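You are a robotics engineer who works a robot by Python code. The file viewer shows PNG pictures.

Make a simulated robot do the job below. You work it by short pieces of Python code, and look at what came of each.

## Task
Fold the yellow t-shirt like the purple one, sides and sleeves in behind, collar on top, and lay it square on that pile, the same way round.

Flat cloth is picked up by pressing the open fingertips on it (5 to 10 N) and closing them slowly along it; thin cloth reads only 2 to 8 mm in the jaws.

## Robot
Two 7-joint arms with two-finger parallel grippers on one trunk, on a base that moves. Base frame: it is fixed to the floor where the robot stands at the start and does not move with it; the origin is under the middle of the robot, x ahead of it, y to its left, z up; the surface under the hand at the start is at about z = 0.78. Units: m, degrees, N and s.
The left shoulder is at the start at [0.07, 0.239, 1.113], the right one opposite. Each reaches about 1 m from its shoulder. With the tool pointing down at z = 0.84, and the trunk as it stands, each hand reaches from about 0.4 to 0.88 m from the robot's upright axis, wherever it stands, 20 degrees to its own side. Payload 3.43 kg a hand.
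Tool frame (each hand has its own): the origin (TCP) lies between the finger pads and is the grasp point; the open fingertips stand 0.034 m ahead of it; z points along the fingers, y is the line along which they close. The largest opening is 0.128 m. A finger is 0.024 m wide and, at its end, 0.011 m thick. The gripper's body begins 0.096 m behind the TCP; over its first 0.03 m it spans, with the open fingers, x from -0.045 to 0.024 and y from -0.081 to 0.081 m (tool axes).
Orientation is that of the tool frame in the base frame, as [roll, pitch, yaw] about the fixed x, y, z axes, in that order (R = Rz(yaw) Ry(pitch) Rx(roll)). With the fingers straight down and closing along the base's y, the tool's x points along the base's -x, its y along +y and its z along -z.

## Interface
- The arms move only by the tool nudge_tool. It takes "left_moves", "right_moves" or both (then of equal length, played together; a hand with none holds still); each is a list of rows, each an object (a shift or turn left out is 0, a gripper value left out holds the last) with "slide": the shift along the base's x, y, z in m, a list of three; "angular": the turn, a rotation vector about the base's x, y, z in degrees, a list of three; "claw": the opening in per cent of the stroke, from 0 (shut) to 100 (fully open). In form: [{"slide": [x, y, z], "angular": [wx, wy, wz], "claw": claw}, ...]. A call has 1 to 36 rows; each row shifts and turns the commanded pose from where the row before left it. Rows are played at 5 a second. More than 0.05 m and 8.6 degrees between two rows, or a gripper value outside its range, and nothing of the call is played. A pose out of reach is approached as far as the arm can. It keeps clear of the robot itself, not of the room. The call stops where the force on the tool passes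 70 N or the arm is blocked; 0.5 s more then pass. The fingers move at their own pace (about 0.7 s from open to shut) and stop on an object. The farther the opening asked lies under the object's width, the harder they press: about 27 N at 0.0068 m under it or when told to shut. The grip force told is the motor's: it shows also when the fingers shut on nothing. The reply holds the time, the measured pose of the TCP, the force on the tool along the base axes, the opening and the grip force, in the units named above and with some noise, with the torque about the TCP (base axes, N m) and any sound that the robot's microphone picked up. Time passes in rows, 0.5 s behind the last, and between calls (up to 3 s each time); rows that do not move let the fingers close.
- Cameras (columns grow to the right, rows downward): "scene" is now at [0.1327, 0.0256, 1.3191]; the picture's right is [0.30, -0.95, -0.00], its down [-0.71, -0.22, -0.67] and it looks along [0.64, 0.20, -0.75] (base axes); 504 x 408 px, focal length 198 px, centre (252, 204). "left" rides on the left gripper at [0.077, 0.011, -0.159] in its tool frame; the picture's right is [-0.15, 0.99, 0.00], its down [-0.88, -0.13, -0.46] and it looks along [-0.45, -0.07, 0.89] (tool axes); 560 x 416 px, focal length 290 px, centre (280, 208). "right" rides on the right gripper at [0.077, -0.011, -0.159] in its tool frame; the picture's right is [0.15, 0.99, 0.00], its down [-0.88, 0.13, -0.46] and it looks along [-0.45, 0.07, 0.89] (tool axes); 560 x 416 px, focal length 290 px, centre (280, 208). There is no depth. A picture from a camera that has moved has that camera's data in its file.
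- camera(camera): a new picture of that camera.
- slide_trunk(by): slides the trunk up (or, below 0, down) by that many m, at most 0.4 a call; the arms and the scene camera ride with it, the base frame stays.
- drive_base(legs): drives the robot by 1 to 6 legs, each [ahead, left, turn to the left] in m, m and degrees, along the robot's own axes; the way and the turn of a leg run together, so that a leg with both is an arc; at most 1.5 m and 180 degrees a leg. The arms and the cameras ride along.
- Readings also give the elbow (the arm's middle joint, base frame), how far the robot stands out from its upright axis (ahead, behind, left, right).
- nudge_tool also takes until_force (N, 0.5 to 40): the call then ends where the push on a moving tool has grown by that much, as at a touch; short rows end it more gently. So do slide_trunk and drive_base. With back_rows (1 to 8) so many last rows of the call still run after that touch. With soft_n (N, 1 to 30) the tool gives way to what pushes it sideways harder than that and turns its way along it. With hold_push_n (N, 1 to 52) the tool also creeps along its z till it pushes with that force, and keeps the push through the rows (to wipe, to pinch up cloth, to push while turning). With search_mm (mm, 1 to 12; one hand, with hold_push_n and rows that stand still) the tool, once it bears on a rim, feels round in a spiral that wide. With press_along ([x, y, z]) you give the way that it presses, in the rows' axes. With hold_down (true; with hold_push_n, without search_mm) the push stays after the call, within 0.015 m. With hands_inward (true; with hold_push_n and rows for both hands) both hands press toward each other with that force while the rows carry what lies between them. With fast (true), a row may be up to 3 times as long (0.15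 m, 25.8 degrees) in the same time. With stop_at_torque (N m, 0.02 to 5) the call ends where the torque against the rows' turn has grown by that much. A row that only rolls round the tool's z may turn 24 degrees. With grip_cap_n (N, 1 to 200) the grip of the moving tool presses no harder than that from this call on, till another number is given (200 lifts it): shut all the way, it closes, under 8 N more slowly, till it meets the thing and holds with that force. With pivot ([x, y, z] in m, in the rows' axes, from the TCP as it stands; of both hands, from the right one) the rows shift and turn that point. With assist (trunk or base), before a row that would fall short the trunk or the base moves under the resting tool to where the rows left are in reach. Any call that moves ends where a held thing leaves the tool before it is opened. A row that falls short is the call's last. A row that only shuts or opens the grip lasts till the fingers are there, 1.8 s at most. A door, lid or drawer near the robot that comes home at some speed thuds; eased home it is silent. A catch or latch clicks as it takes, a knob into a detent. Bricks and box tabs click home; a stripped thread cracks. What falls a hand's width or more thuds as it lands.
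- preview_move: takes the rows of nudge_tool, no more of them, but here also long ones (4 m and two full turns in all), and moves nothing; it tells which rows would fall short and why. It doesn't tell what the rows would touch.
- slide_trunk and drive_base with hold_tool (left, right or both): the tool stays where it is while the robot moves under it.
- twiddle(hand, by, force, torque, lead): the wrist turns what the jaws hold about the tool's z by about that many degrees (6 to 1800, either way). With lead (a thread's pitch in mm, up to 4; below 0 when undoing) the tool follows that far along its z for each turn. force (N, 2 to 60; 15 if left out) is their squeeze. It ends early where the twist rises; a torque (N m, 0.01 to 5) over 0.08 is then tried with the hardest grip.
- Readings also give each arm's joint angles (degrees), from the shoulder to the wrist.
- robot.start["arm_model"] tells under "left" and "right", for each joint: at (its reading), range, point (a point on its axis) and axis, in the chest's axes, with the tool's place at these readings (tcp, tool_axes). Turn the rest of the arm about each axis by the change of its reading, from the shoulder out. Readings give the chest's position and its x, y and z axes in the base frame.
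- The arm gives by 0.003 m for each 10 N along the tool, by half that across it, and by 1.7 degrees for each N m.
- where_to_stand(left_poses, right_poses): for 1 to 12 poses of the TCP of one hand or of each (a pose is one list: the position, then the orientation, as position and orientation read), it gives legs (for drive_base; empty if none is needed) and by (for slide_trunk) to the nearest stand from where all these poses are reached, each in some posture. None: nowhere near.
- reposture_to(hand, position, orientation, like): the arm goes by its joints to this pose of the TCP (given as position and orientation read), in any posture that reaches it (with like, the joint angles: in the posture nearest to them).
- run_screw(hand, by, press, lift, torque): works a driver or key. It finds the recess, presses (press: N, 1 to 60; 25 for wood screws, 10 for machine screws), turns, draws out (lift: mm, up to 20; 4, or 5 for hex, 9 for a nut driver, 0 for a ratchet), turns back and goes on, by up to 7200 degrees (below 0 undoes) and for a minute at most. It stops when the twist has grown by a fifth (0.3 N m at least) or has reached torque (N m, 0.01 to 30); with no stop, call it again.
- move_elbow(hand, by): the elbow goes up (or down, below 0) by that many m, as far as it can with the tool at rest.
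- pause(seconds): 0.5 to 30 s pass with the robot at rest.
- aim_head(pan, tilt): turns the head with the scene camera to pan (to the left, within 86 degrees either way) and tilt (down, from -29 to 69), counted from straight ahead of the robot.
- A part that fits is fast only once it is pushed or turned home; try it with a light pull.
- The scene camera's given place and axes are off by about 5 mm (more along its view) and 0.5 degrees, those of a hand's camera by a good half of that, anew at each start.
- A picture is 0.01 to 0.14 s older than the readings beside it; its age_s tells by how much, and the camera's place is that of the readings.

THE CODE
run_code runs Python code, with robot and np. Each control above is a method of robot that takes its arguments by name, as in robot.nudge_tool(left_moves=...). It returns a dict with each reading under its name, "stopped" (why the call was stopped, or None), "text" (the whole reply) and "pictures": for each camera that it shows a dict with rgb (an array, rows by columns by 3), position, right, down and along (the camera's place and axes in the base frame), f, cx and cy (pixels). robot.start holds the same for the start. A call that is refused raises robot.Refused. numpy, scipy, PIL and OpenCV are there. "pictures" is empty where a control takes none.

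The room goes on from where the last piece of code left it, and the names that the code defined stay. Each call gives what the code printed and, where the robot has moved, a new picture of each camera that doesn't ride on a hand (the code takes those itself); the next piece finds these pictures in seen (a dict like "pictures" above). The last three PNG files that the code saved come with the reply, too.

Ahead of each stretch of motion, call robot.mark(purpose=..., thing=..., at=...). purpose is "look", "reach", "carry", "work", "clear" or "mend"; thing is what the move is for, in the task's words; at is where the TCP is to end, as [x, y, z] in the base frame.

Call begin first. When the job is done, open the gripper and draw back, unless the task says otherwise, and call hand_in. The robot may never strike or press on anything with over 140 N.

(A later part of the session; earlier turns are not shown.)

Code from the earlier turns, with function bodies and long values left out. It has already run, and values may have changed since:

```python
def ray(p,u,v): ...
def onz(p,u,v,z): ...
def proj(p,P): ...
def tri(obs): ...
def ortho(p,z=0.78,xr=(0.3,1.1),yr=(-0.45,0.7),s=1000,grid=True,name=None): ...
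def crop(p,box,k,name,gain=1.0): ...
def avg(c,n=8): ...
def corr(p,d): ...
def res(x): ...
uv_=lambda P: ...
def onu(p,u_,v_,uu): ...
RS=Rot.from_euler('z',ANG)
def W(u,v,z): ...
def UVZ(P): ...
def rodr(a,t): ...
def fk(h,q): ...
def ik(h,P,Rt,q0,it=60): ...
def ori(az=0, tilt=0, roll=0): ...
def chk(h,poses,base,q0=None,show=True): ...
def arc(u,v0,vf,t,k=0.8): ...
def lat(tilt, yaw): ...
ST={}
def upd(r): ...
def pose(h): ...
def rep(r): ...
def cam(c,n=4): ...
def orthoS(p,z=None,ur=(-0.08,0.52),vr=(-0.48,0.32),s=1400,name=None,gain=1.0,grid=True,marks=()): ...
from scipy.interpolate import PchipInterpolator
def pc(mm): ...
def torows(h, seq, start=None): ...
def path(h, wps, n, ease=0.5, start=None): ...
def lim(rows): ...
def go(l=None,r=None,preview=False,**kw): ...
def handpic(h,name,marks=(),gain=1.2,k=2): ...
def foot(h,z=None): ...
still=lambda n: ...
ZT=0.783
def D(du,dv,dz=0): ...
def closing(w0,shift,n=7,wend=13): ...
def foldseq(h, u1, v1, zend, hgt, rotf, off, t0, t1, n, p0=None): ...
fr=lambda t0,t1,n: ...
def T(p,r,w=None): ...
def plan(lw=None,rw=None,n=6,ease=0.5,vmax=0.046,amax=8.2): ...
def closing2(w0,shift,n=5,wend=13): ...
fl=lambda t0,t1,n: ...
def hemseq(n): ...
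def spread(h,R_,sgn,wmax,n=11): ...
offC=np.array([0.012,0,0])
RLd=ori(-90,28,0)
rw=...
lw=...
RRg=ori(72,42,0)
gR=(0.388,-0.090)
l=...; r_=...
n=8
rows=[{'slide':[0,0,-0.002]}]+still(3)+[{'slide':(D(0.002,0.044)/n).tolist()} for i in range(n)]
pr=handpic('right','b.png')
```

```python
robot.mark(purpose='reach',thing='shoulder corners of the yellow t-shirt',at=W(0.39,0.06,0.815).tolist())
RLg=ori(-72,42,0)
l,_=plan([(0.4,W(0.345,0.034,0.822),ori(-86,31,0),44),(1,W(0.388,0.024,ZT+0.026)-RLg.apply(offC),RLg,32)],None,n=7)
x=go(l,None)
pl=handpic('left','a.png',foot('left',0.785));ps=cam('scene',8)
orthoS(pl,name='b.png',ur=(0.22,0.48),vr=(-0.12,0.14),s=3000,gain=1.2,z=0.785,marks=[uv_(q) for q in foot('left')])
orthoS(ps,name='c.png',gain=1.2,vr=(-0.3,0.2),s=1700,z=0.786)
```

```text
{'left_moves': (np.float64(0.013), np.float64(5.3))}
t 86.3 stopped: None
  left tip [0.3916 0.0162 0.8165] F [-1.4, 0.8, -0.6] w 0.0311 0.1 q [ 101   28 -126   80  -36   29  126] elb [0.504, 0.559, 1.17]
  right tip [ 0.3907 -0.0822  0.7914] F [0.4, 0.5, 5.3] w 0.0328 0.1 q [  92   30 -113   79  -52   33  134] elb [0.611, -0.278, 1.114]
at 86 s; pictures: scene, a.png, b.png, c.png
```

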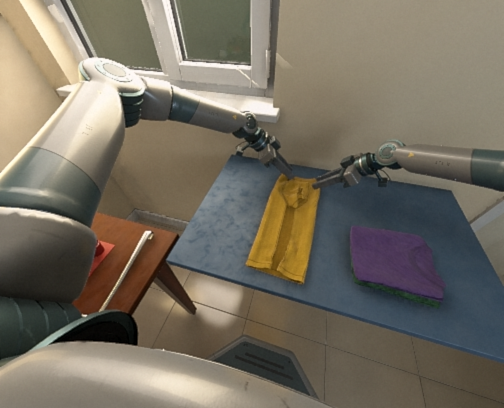

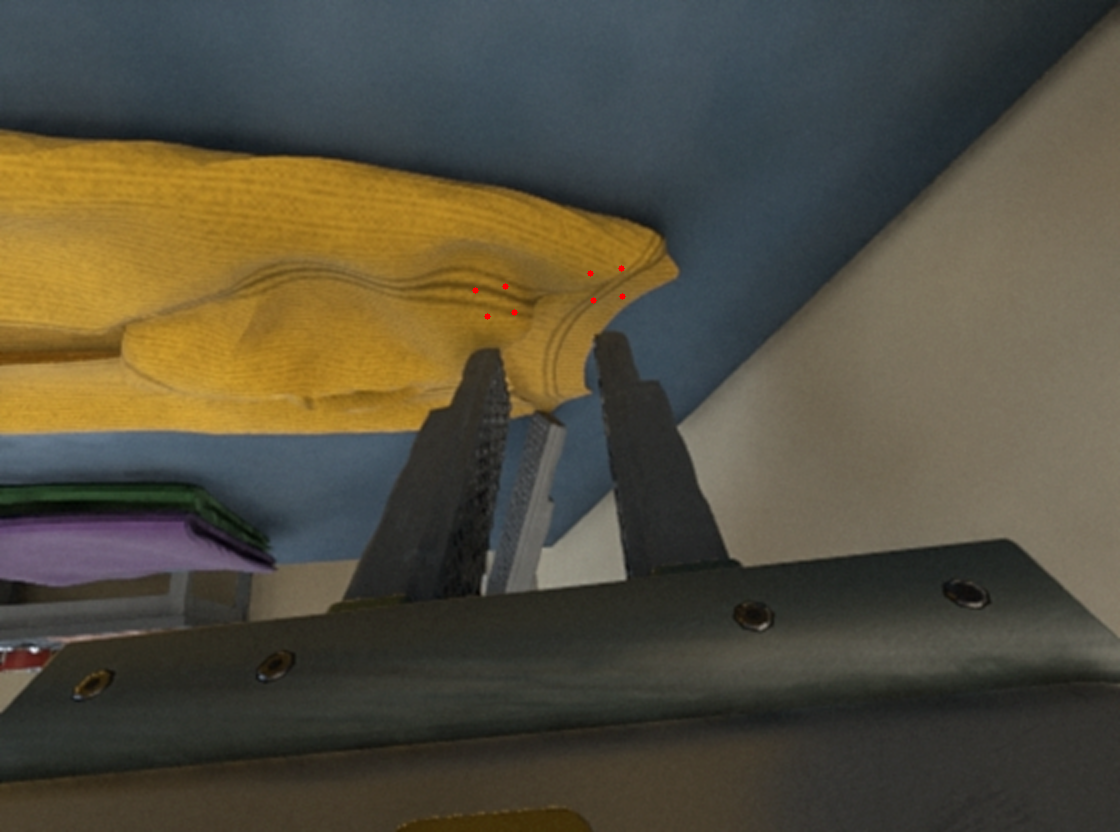

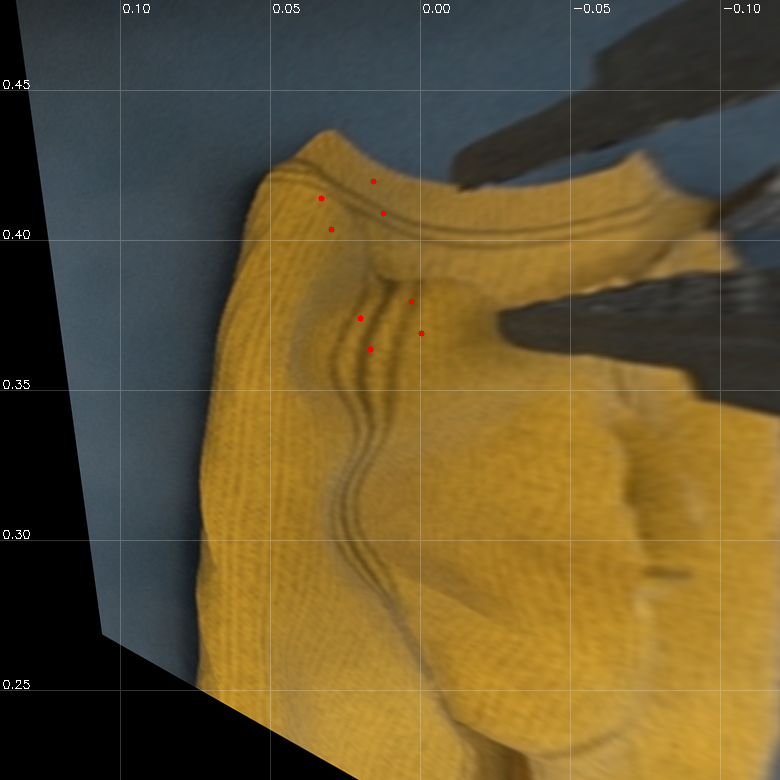

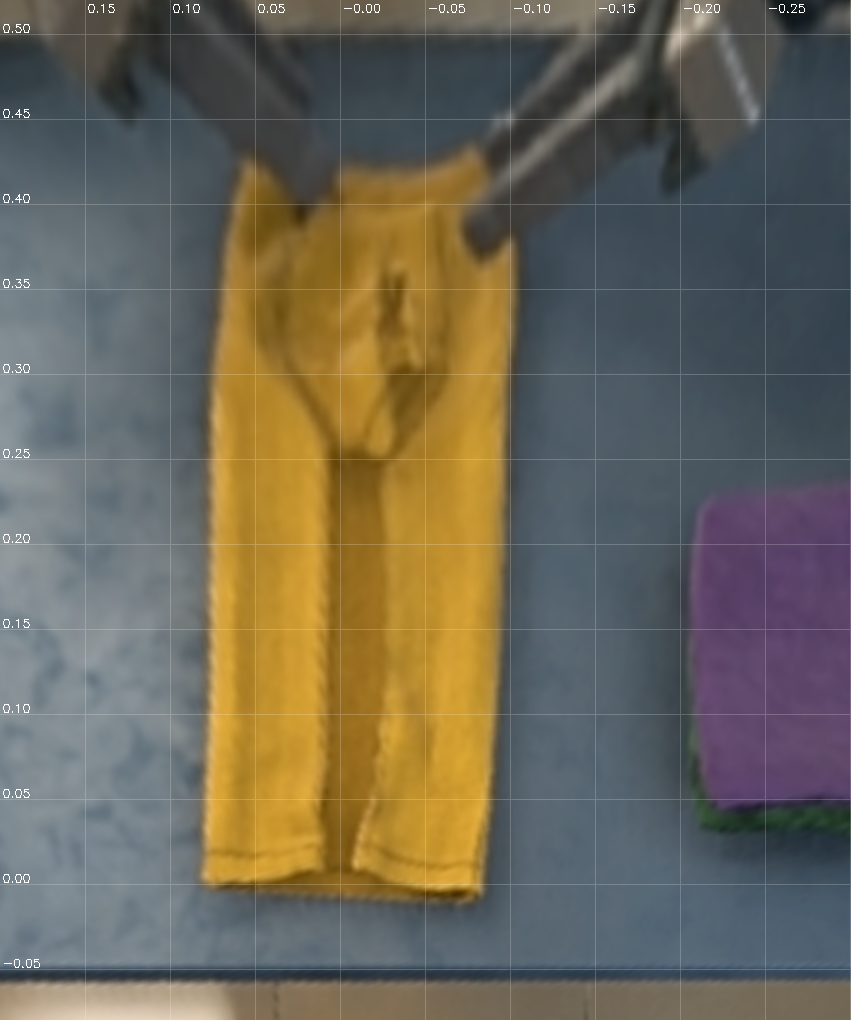

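```python
gL=(0.391,0.037)
l,_=plan([(0.5,W(gL[0],0.035,ZT+0.016)-RLg.apply(offC),RLg,None),(1,W(*gL,ZT+0.003)-RLg.apply(offC),RLg,None)],None,n=5)
x=go(l,None)
x=rep(robot.nudge_tool(left_moves=still(5),right_moves=still(5),hold_push_n=7,press_along=[0,0,-1]))
pl=handpic('left','a.png')
if min(ST['left_contact_force'][2],ST['right_contact_force'][2])>4:
    x=rep(robot.nudge_tool(left_moves=closing2(31,D(-0.012,-0.004),n=6),right_moves=closing2(33,D(-0.0125,0.004),n=6),hold_push_n=7,press_along=[0,0,-1]))
    pl=handpic('left','a.png');pr=handpic('right','b.png');orthoS(cam('scene',8),name='c.png',gain=1.2,vr=(-0.3,0.2),s=1700,z=0.786)
```

```text
{'left_moves': (np.float64(0.007), np.float64(0.2))}
t 87.8 stopped: None
  left tip [0.3932 0.0278 0.7942] F [-1.9, 0.4, 0.5] w 0.0311 0.0 q [  98   29 -124   79  -36   29  123] elb [0.502, 0.566, 1.15]
  right tip [ 0.3907 -0.0822  0.7914] F [0.9, 0.6, 5.2] w 0.0328 0.0 q [  92   30 -113   79  -52   33  134] elb [0.611, -0.278, 1.114]
t 88.9 stopped: None
  left tip [0.3933 0.0281 0.7913] F [-2.8, 0.4, 7.1] w 0.0312 0.2 q [  98   29 -124   79  -36   29  122] elb [0.502, 0.567, 1.145]
  right tip [ 0.3906 -0.0824  0.7913] F [0.6, 1.0, 6.3] w 0.0328 0.0 q [  92   30 -113   78  -52   33  133] elb [0.611, -0.278, 1.113]
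t 95.7 stopped: None
  left tip [0.3823 0.024  0.7913] F [-0.2, 0.3, 7.4] w 0.0042 3.5 q [  99   30 -126   82  -37   26  124] elb [0.499, 0.569, 1.152]
  right tip [ 0.3791 -0.0785  0.7913] F [2.7, 1.5, 6.7] w 0.0035 4.6 q [  93   30 -115   82  -53   30  136] elb [0.61, -0.283, 1.12]
at 96 s; pictures: scene, a.png, b.png, c.png
```

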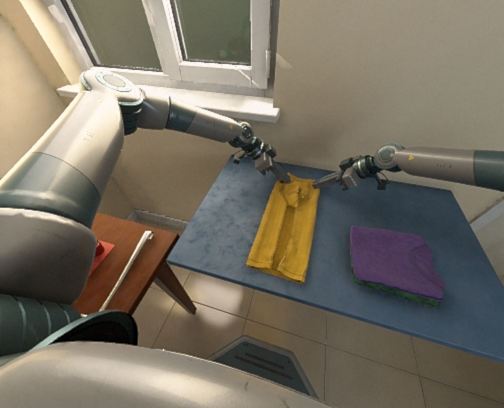

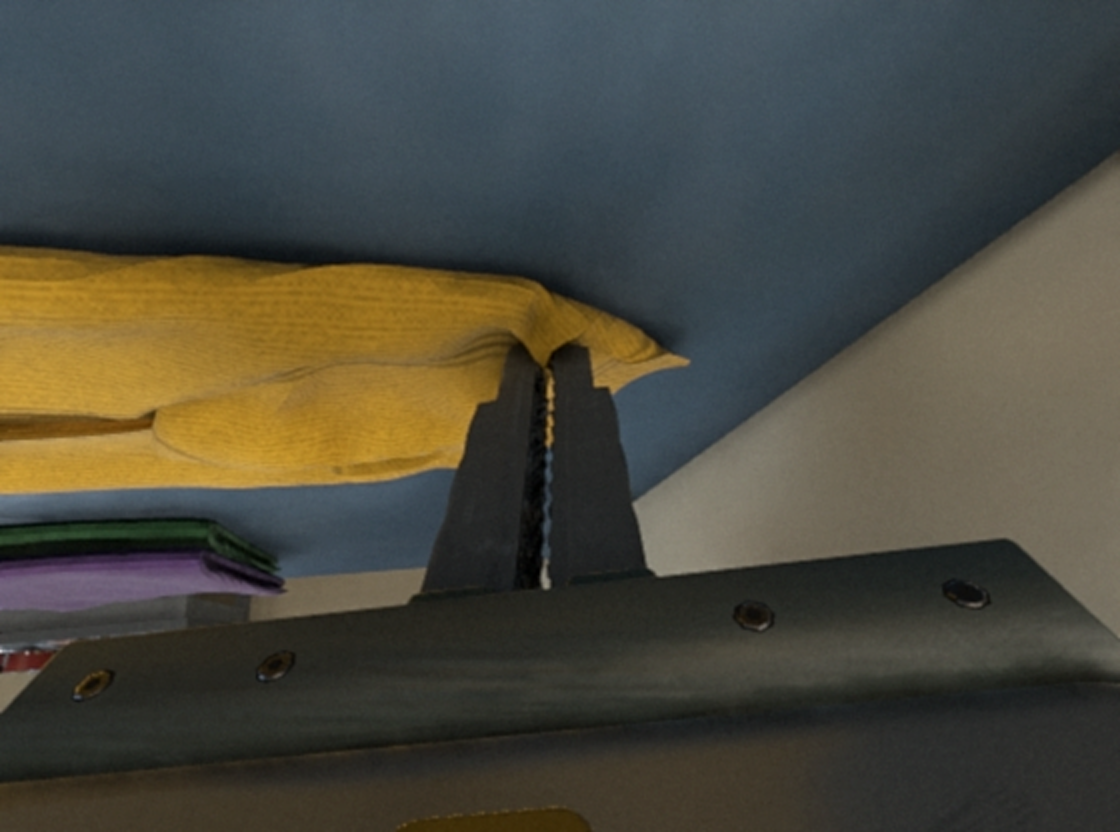

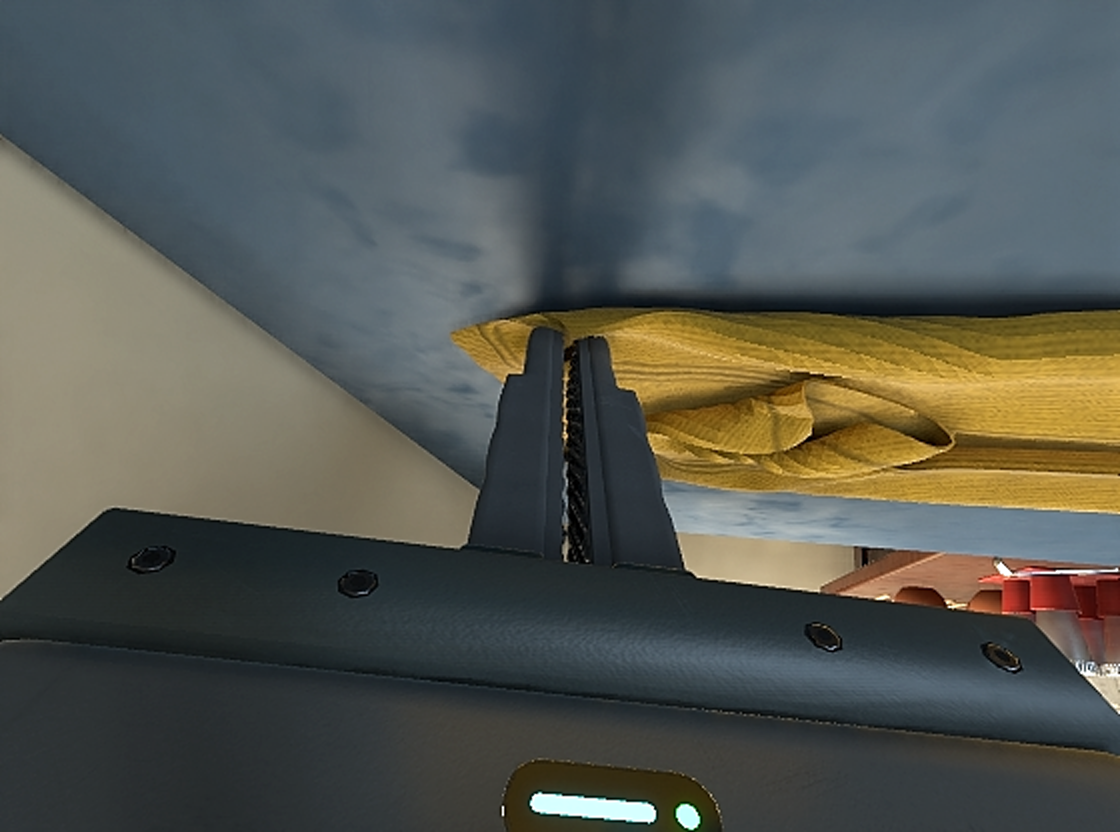

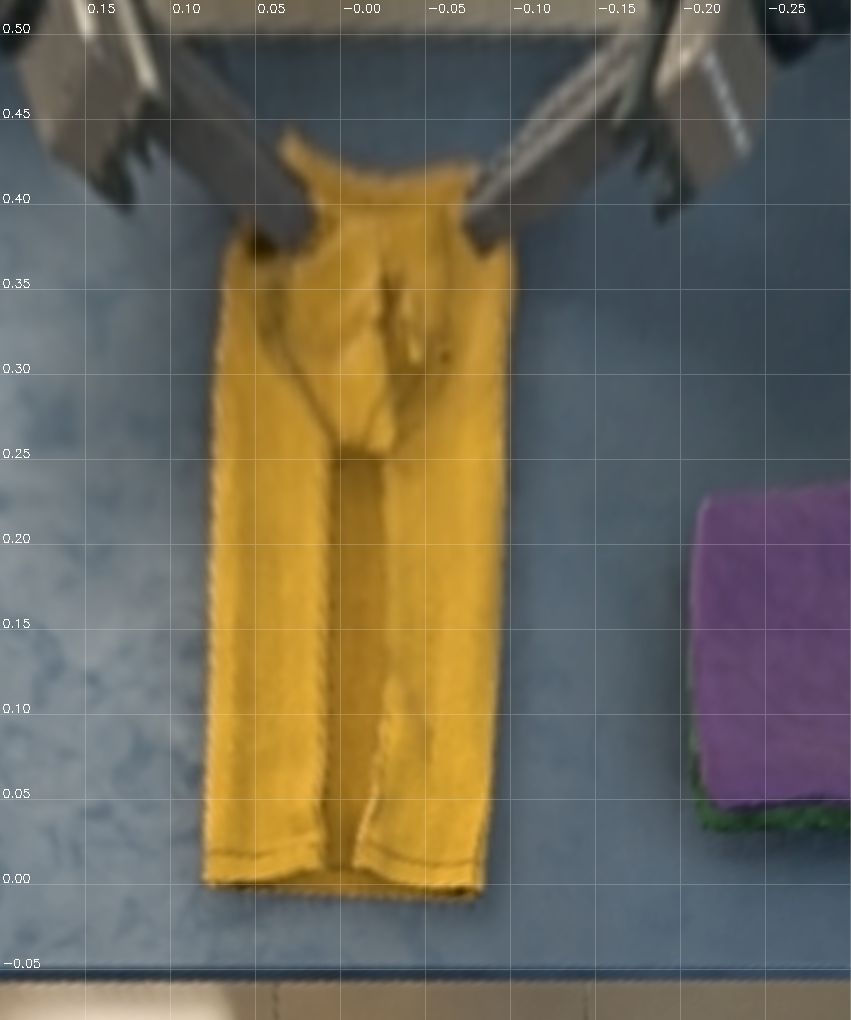

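```python
c0={};R0={}
for h in('left','right'):
    p,r=pose(h);c0[h]=UVZ(p+r.apply(offC));R0[h]=r
print(c0)
for h,s in(('left',-1),('right',1)):
    for roll in (165,175,185):
        M=RS.inv()*ori(s*98,62,s*roll)*R0[h].inv()*RS
        print(h,roll,'o',M.apply([1,0,0]).round(2),'w',M.apply([0,s,0]).round(2),'n',M.apply([0,0,1]).round(2))
c1={'left':np.array([0.052,0.053,0.829]),'right':np.array([0.044,-0.073,0.829])}
tt=[0,0.12,0.3,0.5,0.7,0.88,1]
fa=PchipInterpolator(tt,[0,0.075,0.26,0.5,0.73,0.905,1])
fz=PchipInterpolator(tt,[0,0.045,0.105,0.135,0.100,0.040,0])
fro=PchipInterpolator(tt,[0,28,66,98,128,158,175])
ftl=PchipInterpolator(tt,[42,46,54,60,62,62,62])
def cross(h,t0,t1,n):
    s=-1 if h=='left' else 1;out=[]
    for i in range(1,n+1):
        q=i/n;q=0.7*q+0.3*(3*q*q-2*q**3);t=t0+(t1-t0)*q
        a=float(fa(t));c=c0[h]+(c1[h]-c0[h])*a;c[2]+=fz(t)
        R_=ori(s*(72+26*a),float(ftl(t)),s*float(fro(t)))
        out.append((W(*c)-R_.apply(offC),R_,None))
    return out
x=go(cross('left',0,1,30),cross('right',0,1,30),preview=True)
if 'every row' in x['text']:
    robot.mark(purpose='work',thing='fold the collar half of the yellow t-shirt onto its hem',at=W(0.05,0.08,0.84).tolist())
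    x=go(cross('left',0,0.55,18),cross('right',0,0.55,18))
    pl=handpic('left','a.png');pr=handpic('right','b.png');crop(cam('scene',8),(220,130,360,300),6,'c.png',1.2)
```

```text
{'left': array([0.3796, 0.0324, 0.7832]), 'right': array([ 0.3764, -0.0869,  0.7832])}
left 165 o [-1.   -0.06 -0.07] w [ 0.09 -0.23 -0.97] n [-0.04  0.97 -0.23]
left 175 o [-0.97  0.02 -0.22] w [ 0.21 -0.26 -0.94] n [ 0.08  0.97 -0.25]
left 185 o [-0.92  0.09 -0.37] w [ 0.33 -0.3  -0.89] n [ 0.19  0.95 -0.25]
right 165 o [-0.99  0.06 -0.08] w [ 0.09  0.23 -0.97] n [-0.05 -0.97 -0.23]
right 175 o [-0.97 -0.01 -0.23] w [ 0.22  0.26 -0.94] n [ 0.07 -0.97 -0.25]
right 185 o [-0.92 -0.08 -0.37] w [ 0.33  0.3  -0.89] n [ 0.19 -0.95 -0.25]
{'left_moves': (np.float64(0.018), np.float64(8.2)), 'right_moves': (np.float64(0.018), np.float64(8.2))}
every row is in reach
{'left_moves': (np.float64(0.018), np.float64(8.3)), 'right_moves': (np.float64(0.018), np.float64(8.3))}
t 99.9 stopped: None
  left tip [0.1839 0.045  0.9352] F [-3.1, 0.5, 0.0] w 0.0028 26.8 q [ 84  58 -90 117 -53  37  26] elb [0.348, 0.71, 1.087]
  right tip [ 0.1784 -0.0797  0.9346] F [1.8, 1.9, 1.1] w 0.0014 26.6 q [ 80  54 -84 118 -63  37  35] elb [0.519, -0.431, 1.066]
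at 100 s; pictures: scene, a.png, b.png, c.png
```

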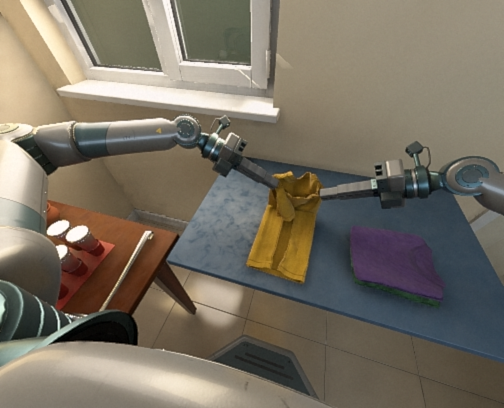

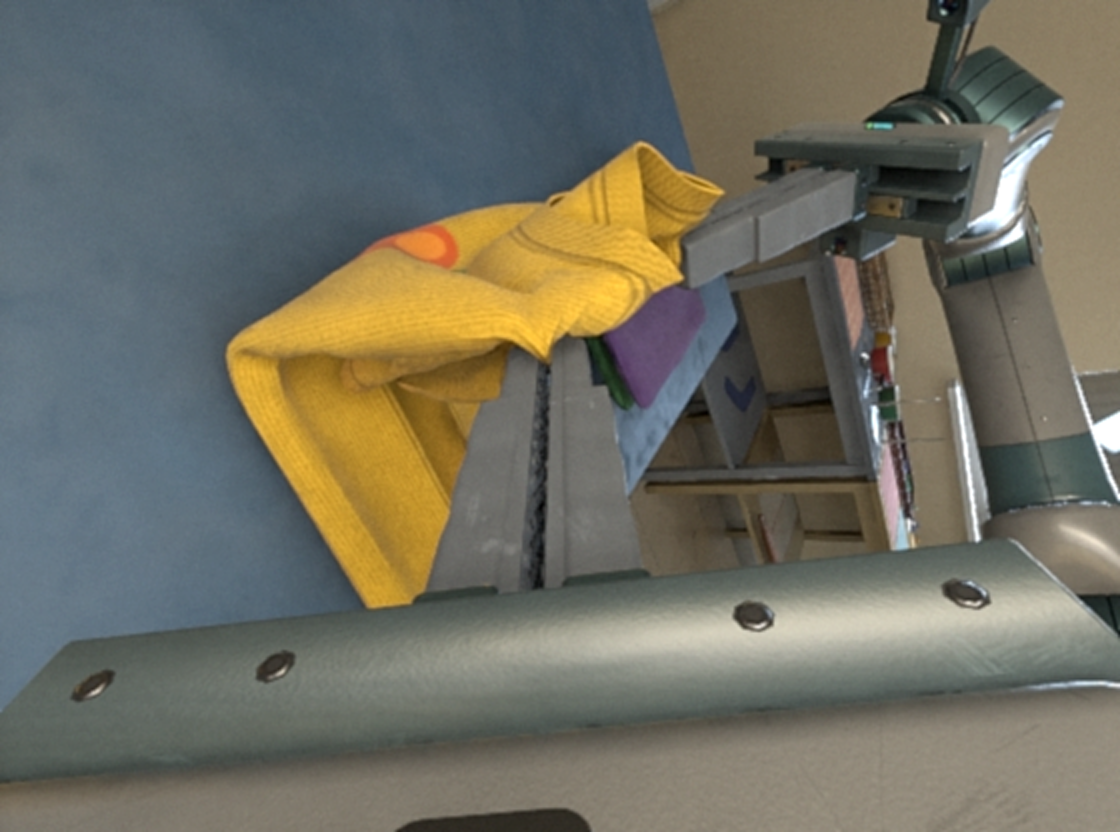

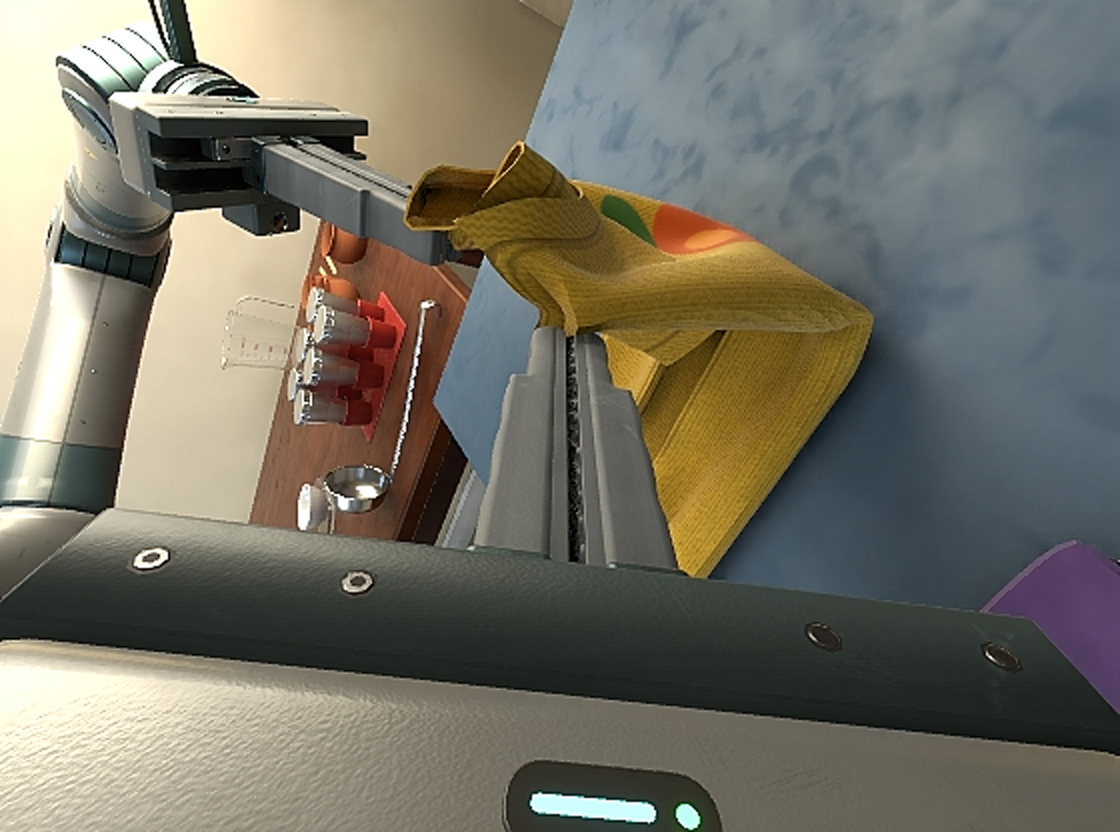

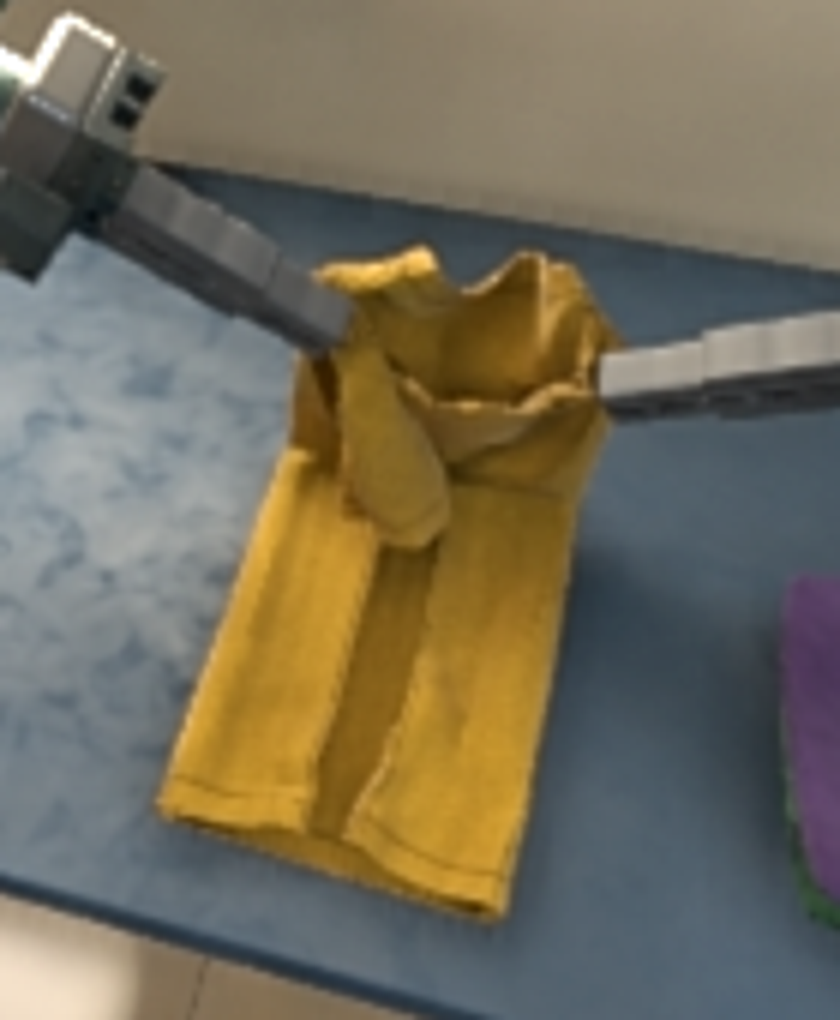

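```python
print('fold L',UVZ(onz(pl,230/2,350/2,0.795)),'fold R',UVZ(onz(pr,872/2,315/2,0.795)))
def cp(h):
    p,r=pose(h);return UVZ(p+r.apply(offC))
print(cp('left'),cp('right'))
def C(h,u,v,z,az,tl,ro,w=None,t=1):
    s=-1 if h=='left' else 1;R_=ori(s*az,tl,s*ro);return (t,W(u,v,z)-R_.apply(offC),R_,w)
lw=[C('left',0.135,0.060,0.908,91,62,128,t=0.4),C('left',0.075,0.066,0.852,97,62,156)]
rw=[C('right',0.128,-0.088,0.908,91,62,128,t=0.4),C('right',0.067,-0.086,0.852,97,62,156)]
l,r_=plan(lw,rw,n=11,ease=0.3)
x=go(l,r_)
pl=handpic('left','a.png');pr=handpic('right','b.png');ps=cam('scene',8);crop(ps,(220,150,360,300),6,'c.png',1.2)
```

```text
fold L [0.2302 0.0738 0.795 ] fold R [ 0.2318 -0.0944  0.795 ]
[0.1956 0.0441 0.9379] [ 0.1901 -0.0789  0.9375]
{'left_moves': (np.float64(0.016), np.float64(6.3)), 'right_moves': (np.float64(0.016), np.float64(6.2))}
t 103.2 stopped: None
  left tip [0.0706 0.0711 0.8427] F [-2.1, 0.4, -0.1] w 0.0028 26.7 q [ 62  65 -80 124 -54  41 -42] elb [0.282, 0.729, 1.019]
  right tip [ 0.0627 -0.0915  0.842 ] F [1.7, 2.0, 1.4] w 0.0013 27.6 q [ 60  58 -77 126 -65  40 -30] elb [0.467, -0.459, 0.992]
at 103 s; pictures: scene, a.png, b.png, c.png
```

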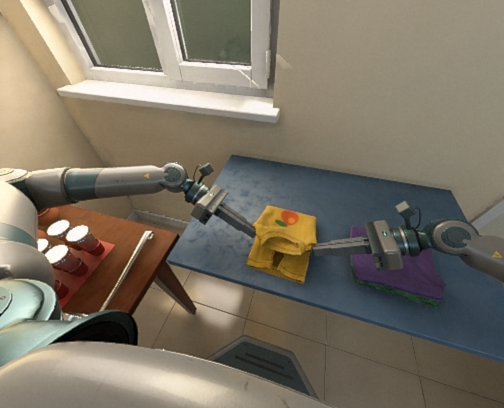

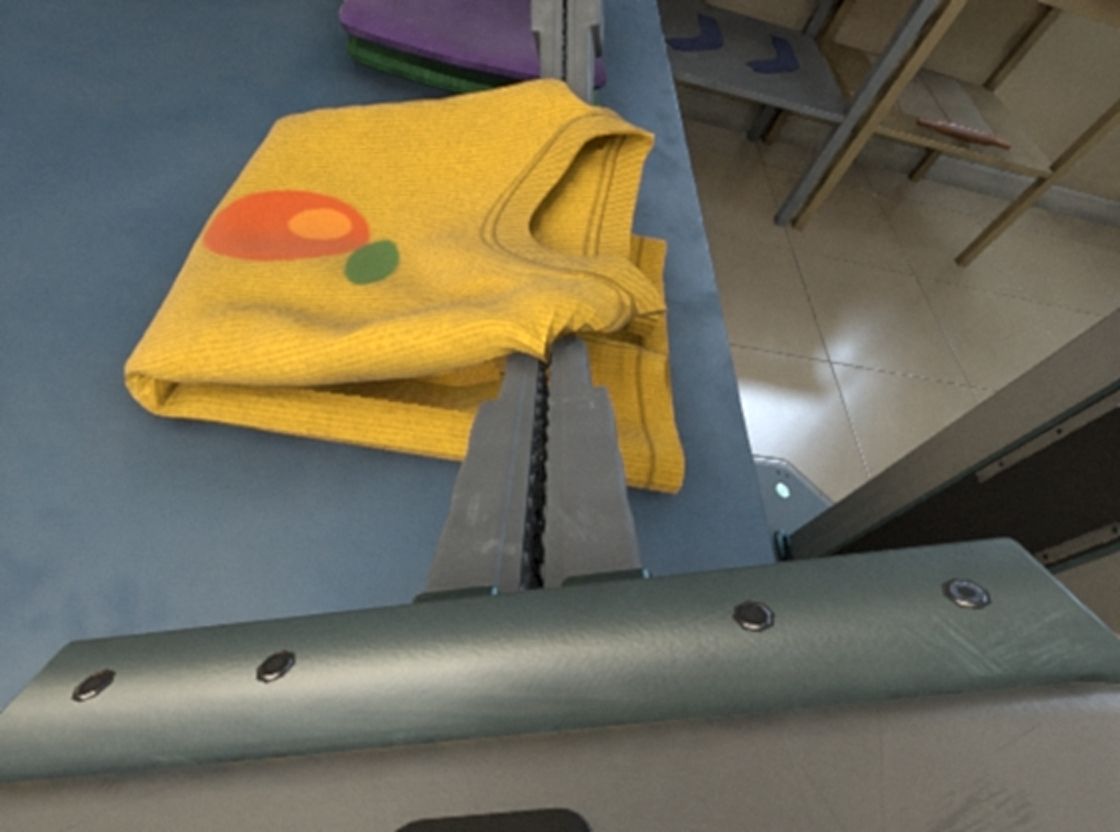

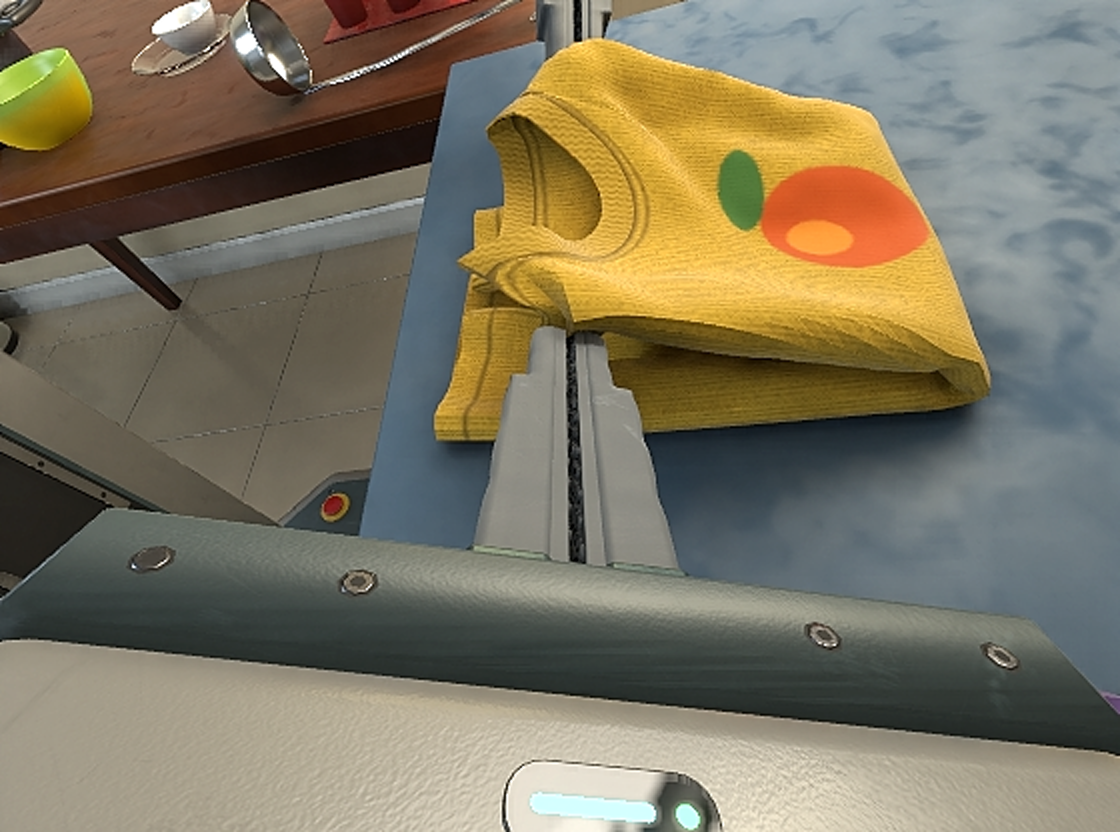

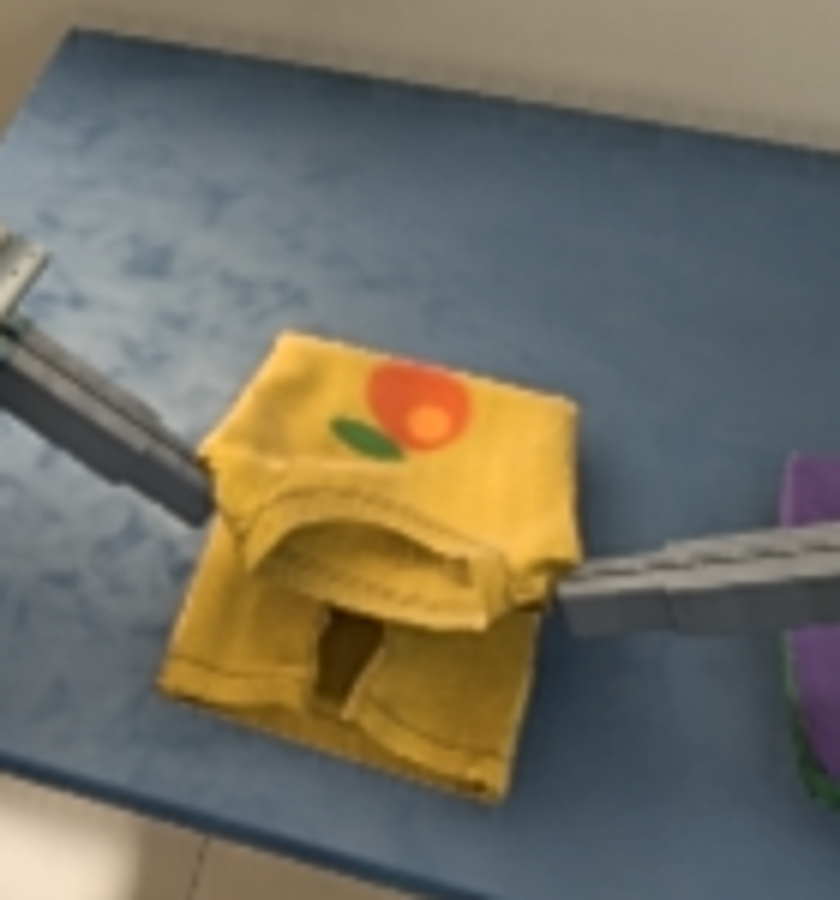

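```python
def t3(*o):
    X,e=tri(list(o));return UVZ(X).round(4),e
print('collar tip R',t3((pl,654/2,134/2),(pr,459/2,263/2),(ps,220+485/6,150+628/6)))
print('collar tip L',t3((pl,665/2,312/2),(pr,488/2,128/2),(ps,220+250/6,150+570/6)))
print('hem R',t3((pl,667/2,241/2),(pr,437/2,440/2),(ps,220+503/6,150+800/6)))
print('hem L',t3((pl,682/2,492/2),(pr,475/2,211/2),(ps,220+160/6,150+690/6)))
print('fold L',t3((pl,125/2,372/2),(pr,872/2,115/2),(ps,220+283/6,150+333/6)))
print('fold R',t3((pl,278/2,120/2),(pr,988/2,372/2),(ps,220+578/6,150+402/6)))
print('leaf',t3((pl,372/2,262/2),(pr,741/2,190/2),(ps,220+367/6,150+440/6)))
print('spot',t3((pl,320/2,224/2),(pr,819/2,238/2),(ps,220+428/6,150+425/6)))
print(cp('left'),cp('right'))
```

```text
collar tip R (array([ 0.0299, -0.0572,  0.8648]), [[1.5, -0.1], [1.6, 0.4], [0.1, -0.1]])
collar tip L (array([0.0322, 0.0459, 0.8562]), [[1.4, -2.3], [2.2, 0.4], [-0.5, 0.4]])
hem R (array([-0.0089, -0.0829,  0.7903]), [[0.5, -0.3], [1.2, -0.3], [0.1, 0.3]])
hem L (array([-0.0016,  0.081 ,  0.7876]), [[2.8, -3.8], [3.0, 1.6], [-1.3, 0.0]])
fold L (array([0.2198, 0.0716, 0.8028]), [[2.5, 0.9], [2.0, -1.3], [-0.0, 0.1]])
fold R (array([ 0.2114, -0.0956,  0.8049]), [[1.2, 0.6], [4.7, -2.3], [-0.1, 0.6]])
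leaf (array([0.1443, 0.0106, 0.8198]), [[2.2, -0.2], [2.8, -0.8], [-0.3, 0.2]])
spot (array([ 0.1721, -0.0185,  0.809 ]), [[2.5, 0.5], [2.8, -0.6], [-0.2, 0.0]])
[0.0748 0.0654 0.8524] [ 0.067  -0.0858  0.8517]
at 103 s; pictures: none, as the robot has not moved
```

```python
lw=[C('left',0.040,0.068,0.838,97,58,166,t=0.55),C('left',0.016,0.069,0.819,97,56,171)]
rw=[C('right',0.032,-0.084,0.838,97,58,166,t=0.55),C('right',0.008,-0.083,0.819,97,56,171)]
l,r_=plan(lw,rw,n=8,ease=0.5)
for s,seq in((1,l),(-1,r_)):
    p,R_,_=seq[-1]
    seq+=[(p,R_,16),(p+D(0,s*0.002,0),R_,30),(p+D(0,s*0.008,0.002),R_,36),(p+D(0.002,s*0.02,0.010),R_,38),(p+D(0.008,s*0.036,0.026),R_,38),(p+D(0.018,s*0.046,0.045),R_,38)]
x=go(l,r_)
pl=handpic('left','a.png');pr=handpic('right','b.png');ps=cam('scene',8);orthoS(ps,name='c.png',gain=1.2,ur=(-0.08,0.32),vr=(-0.46,0.16),s=1800,z=0.80)
```

```text
{'left_moves': (np.float64(0.024), np.float64(3.0)), 'right_moves': (np.float64(0.024), np.float64(3.1))}
t 106.9 stopped: None
  left tip [0.0333 0.1221 0.8539] F [-2.5, -0.4, -0.4] w 0.0388 0.1 q [ 62  74 -78 130 -57  46 -53] elb [0.227, 0.75, 1.048]
  right tip [ 0.0249 -0.1353  0.8546] F [1.3, 2.1, 0.4] w 0.0362 0.0 q [ 62  66 -77 134 -68  43 -40] elb [0.433, -0.495, 1.025]
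at 107 s; pictures: scene, a.png, b.png, c.png
```

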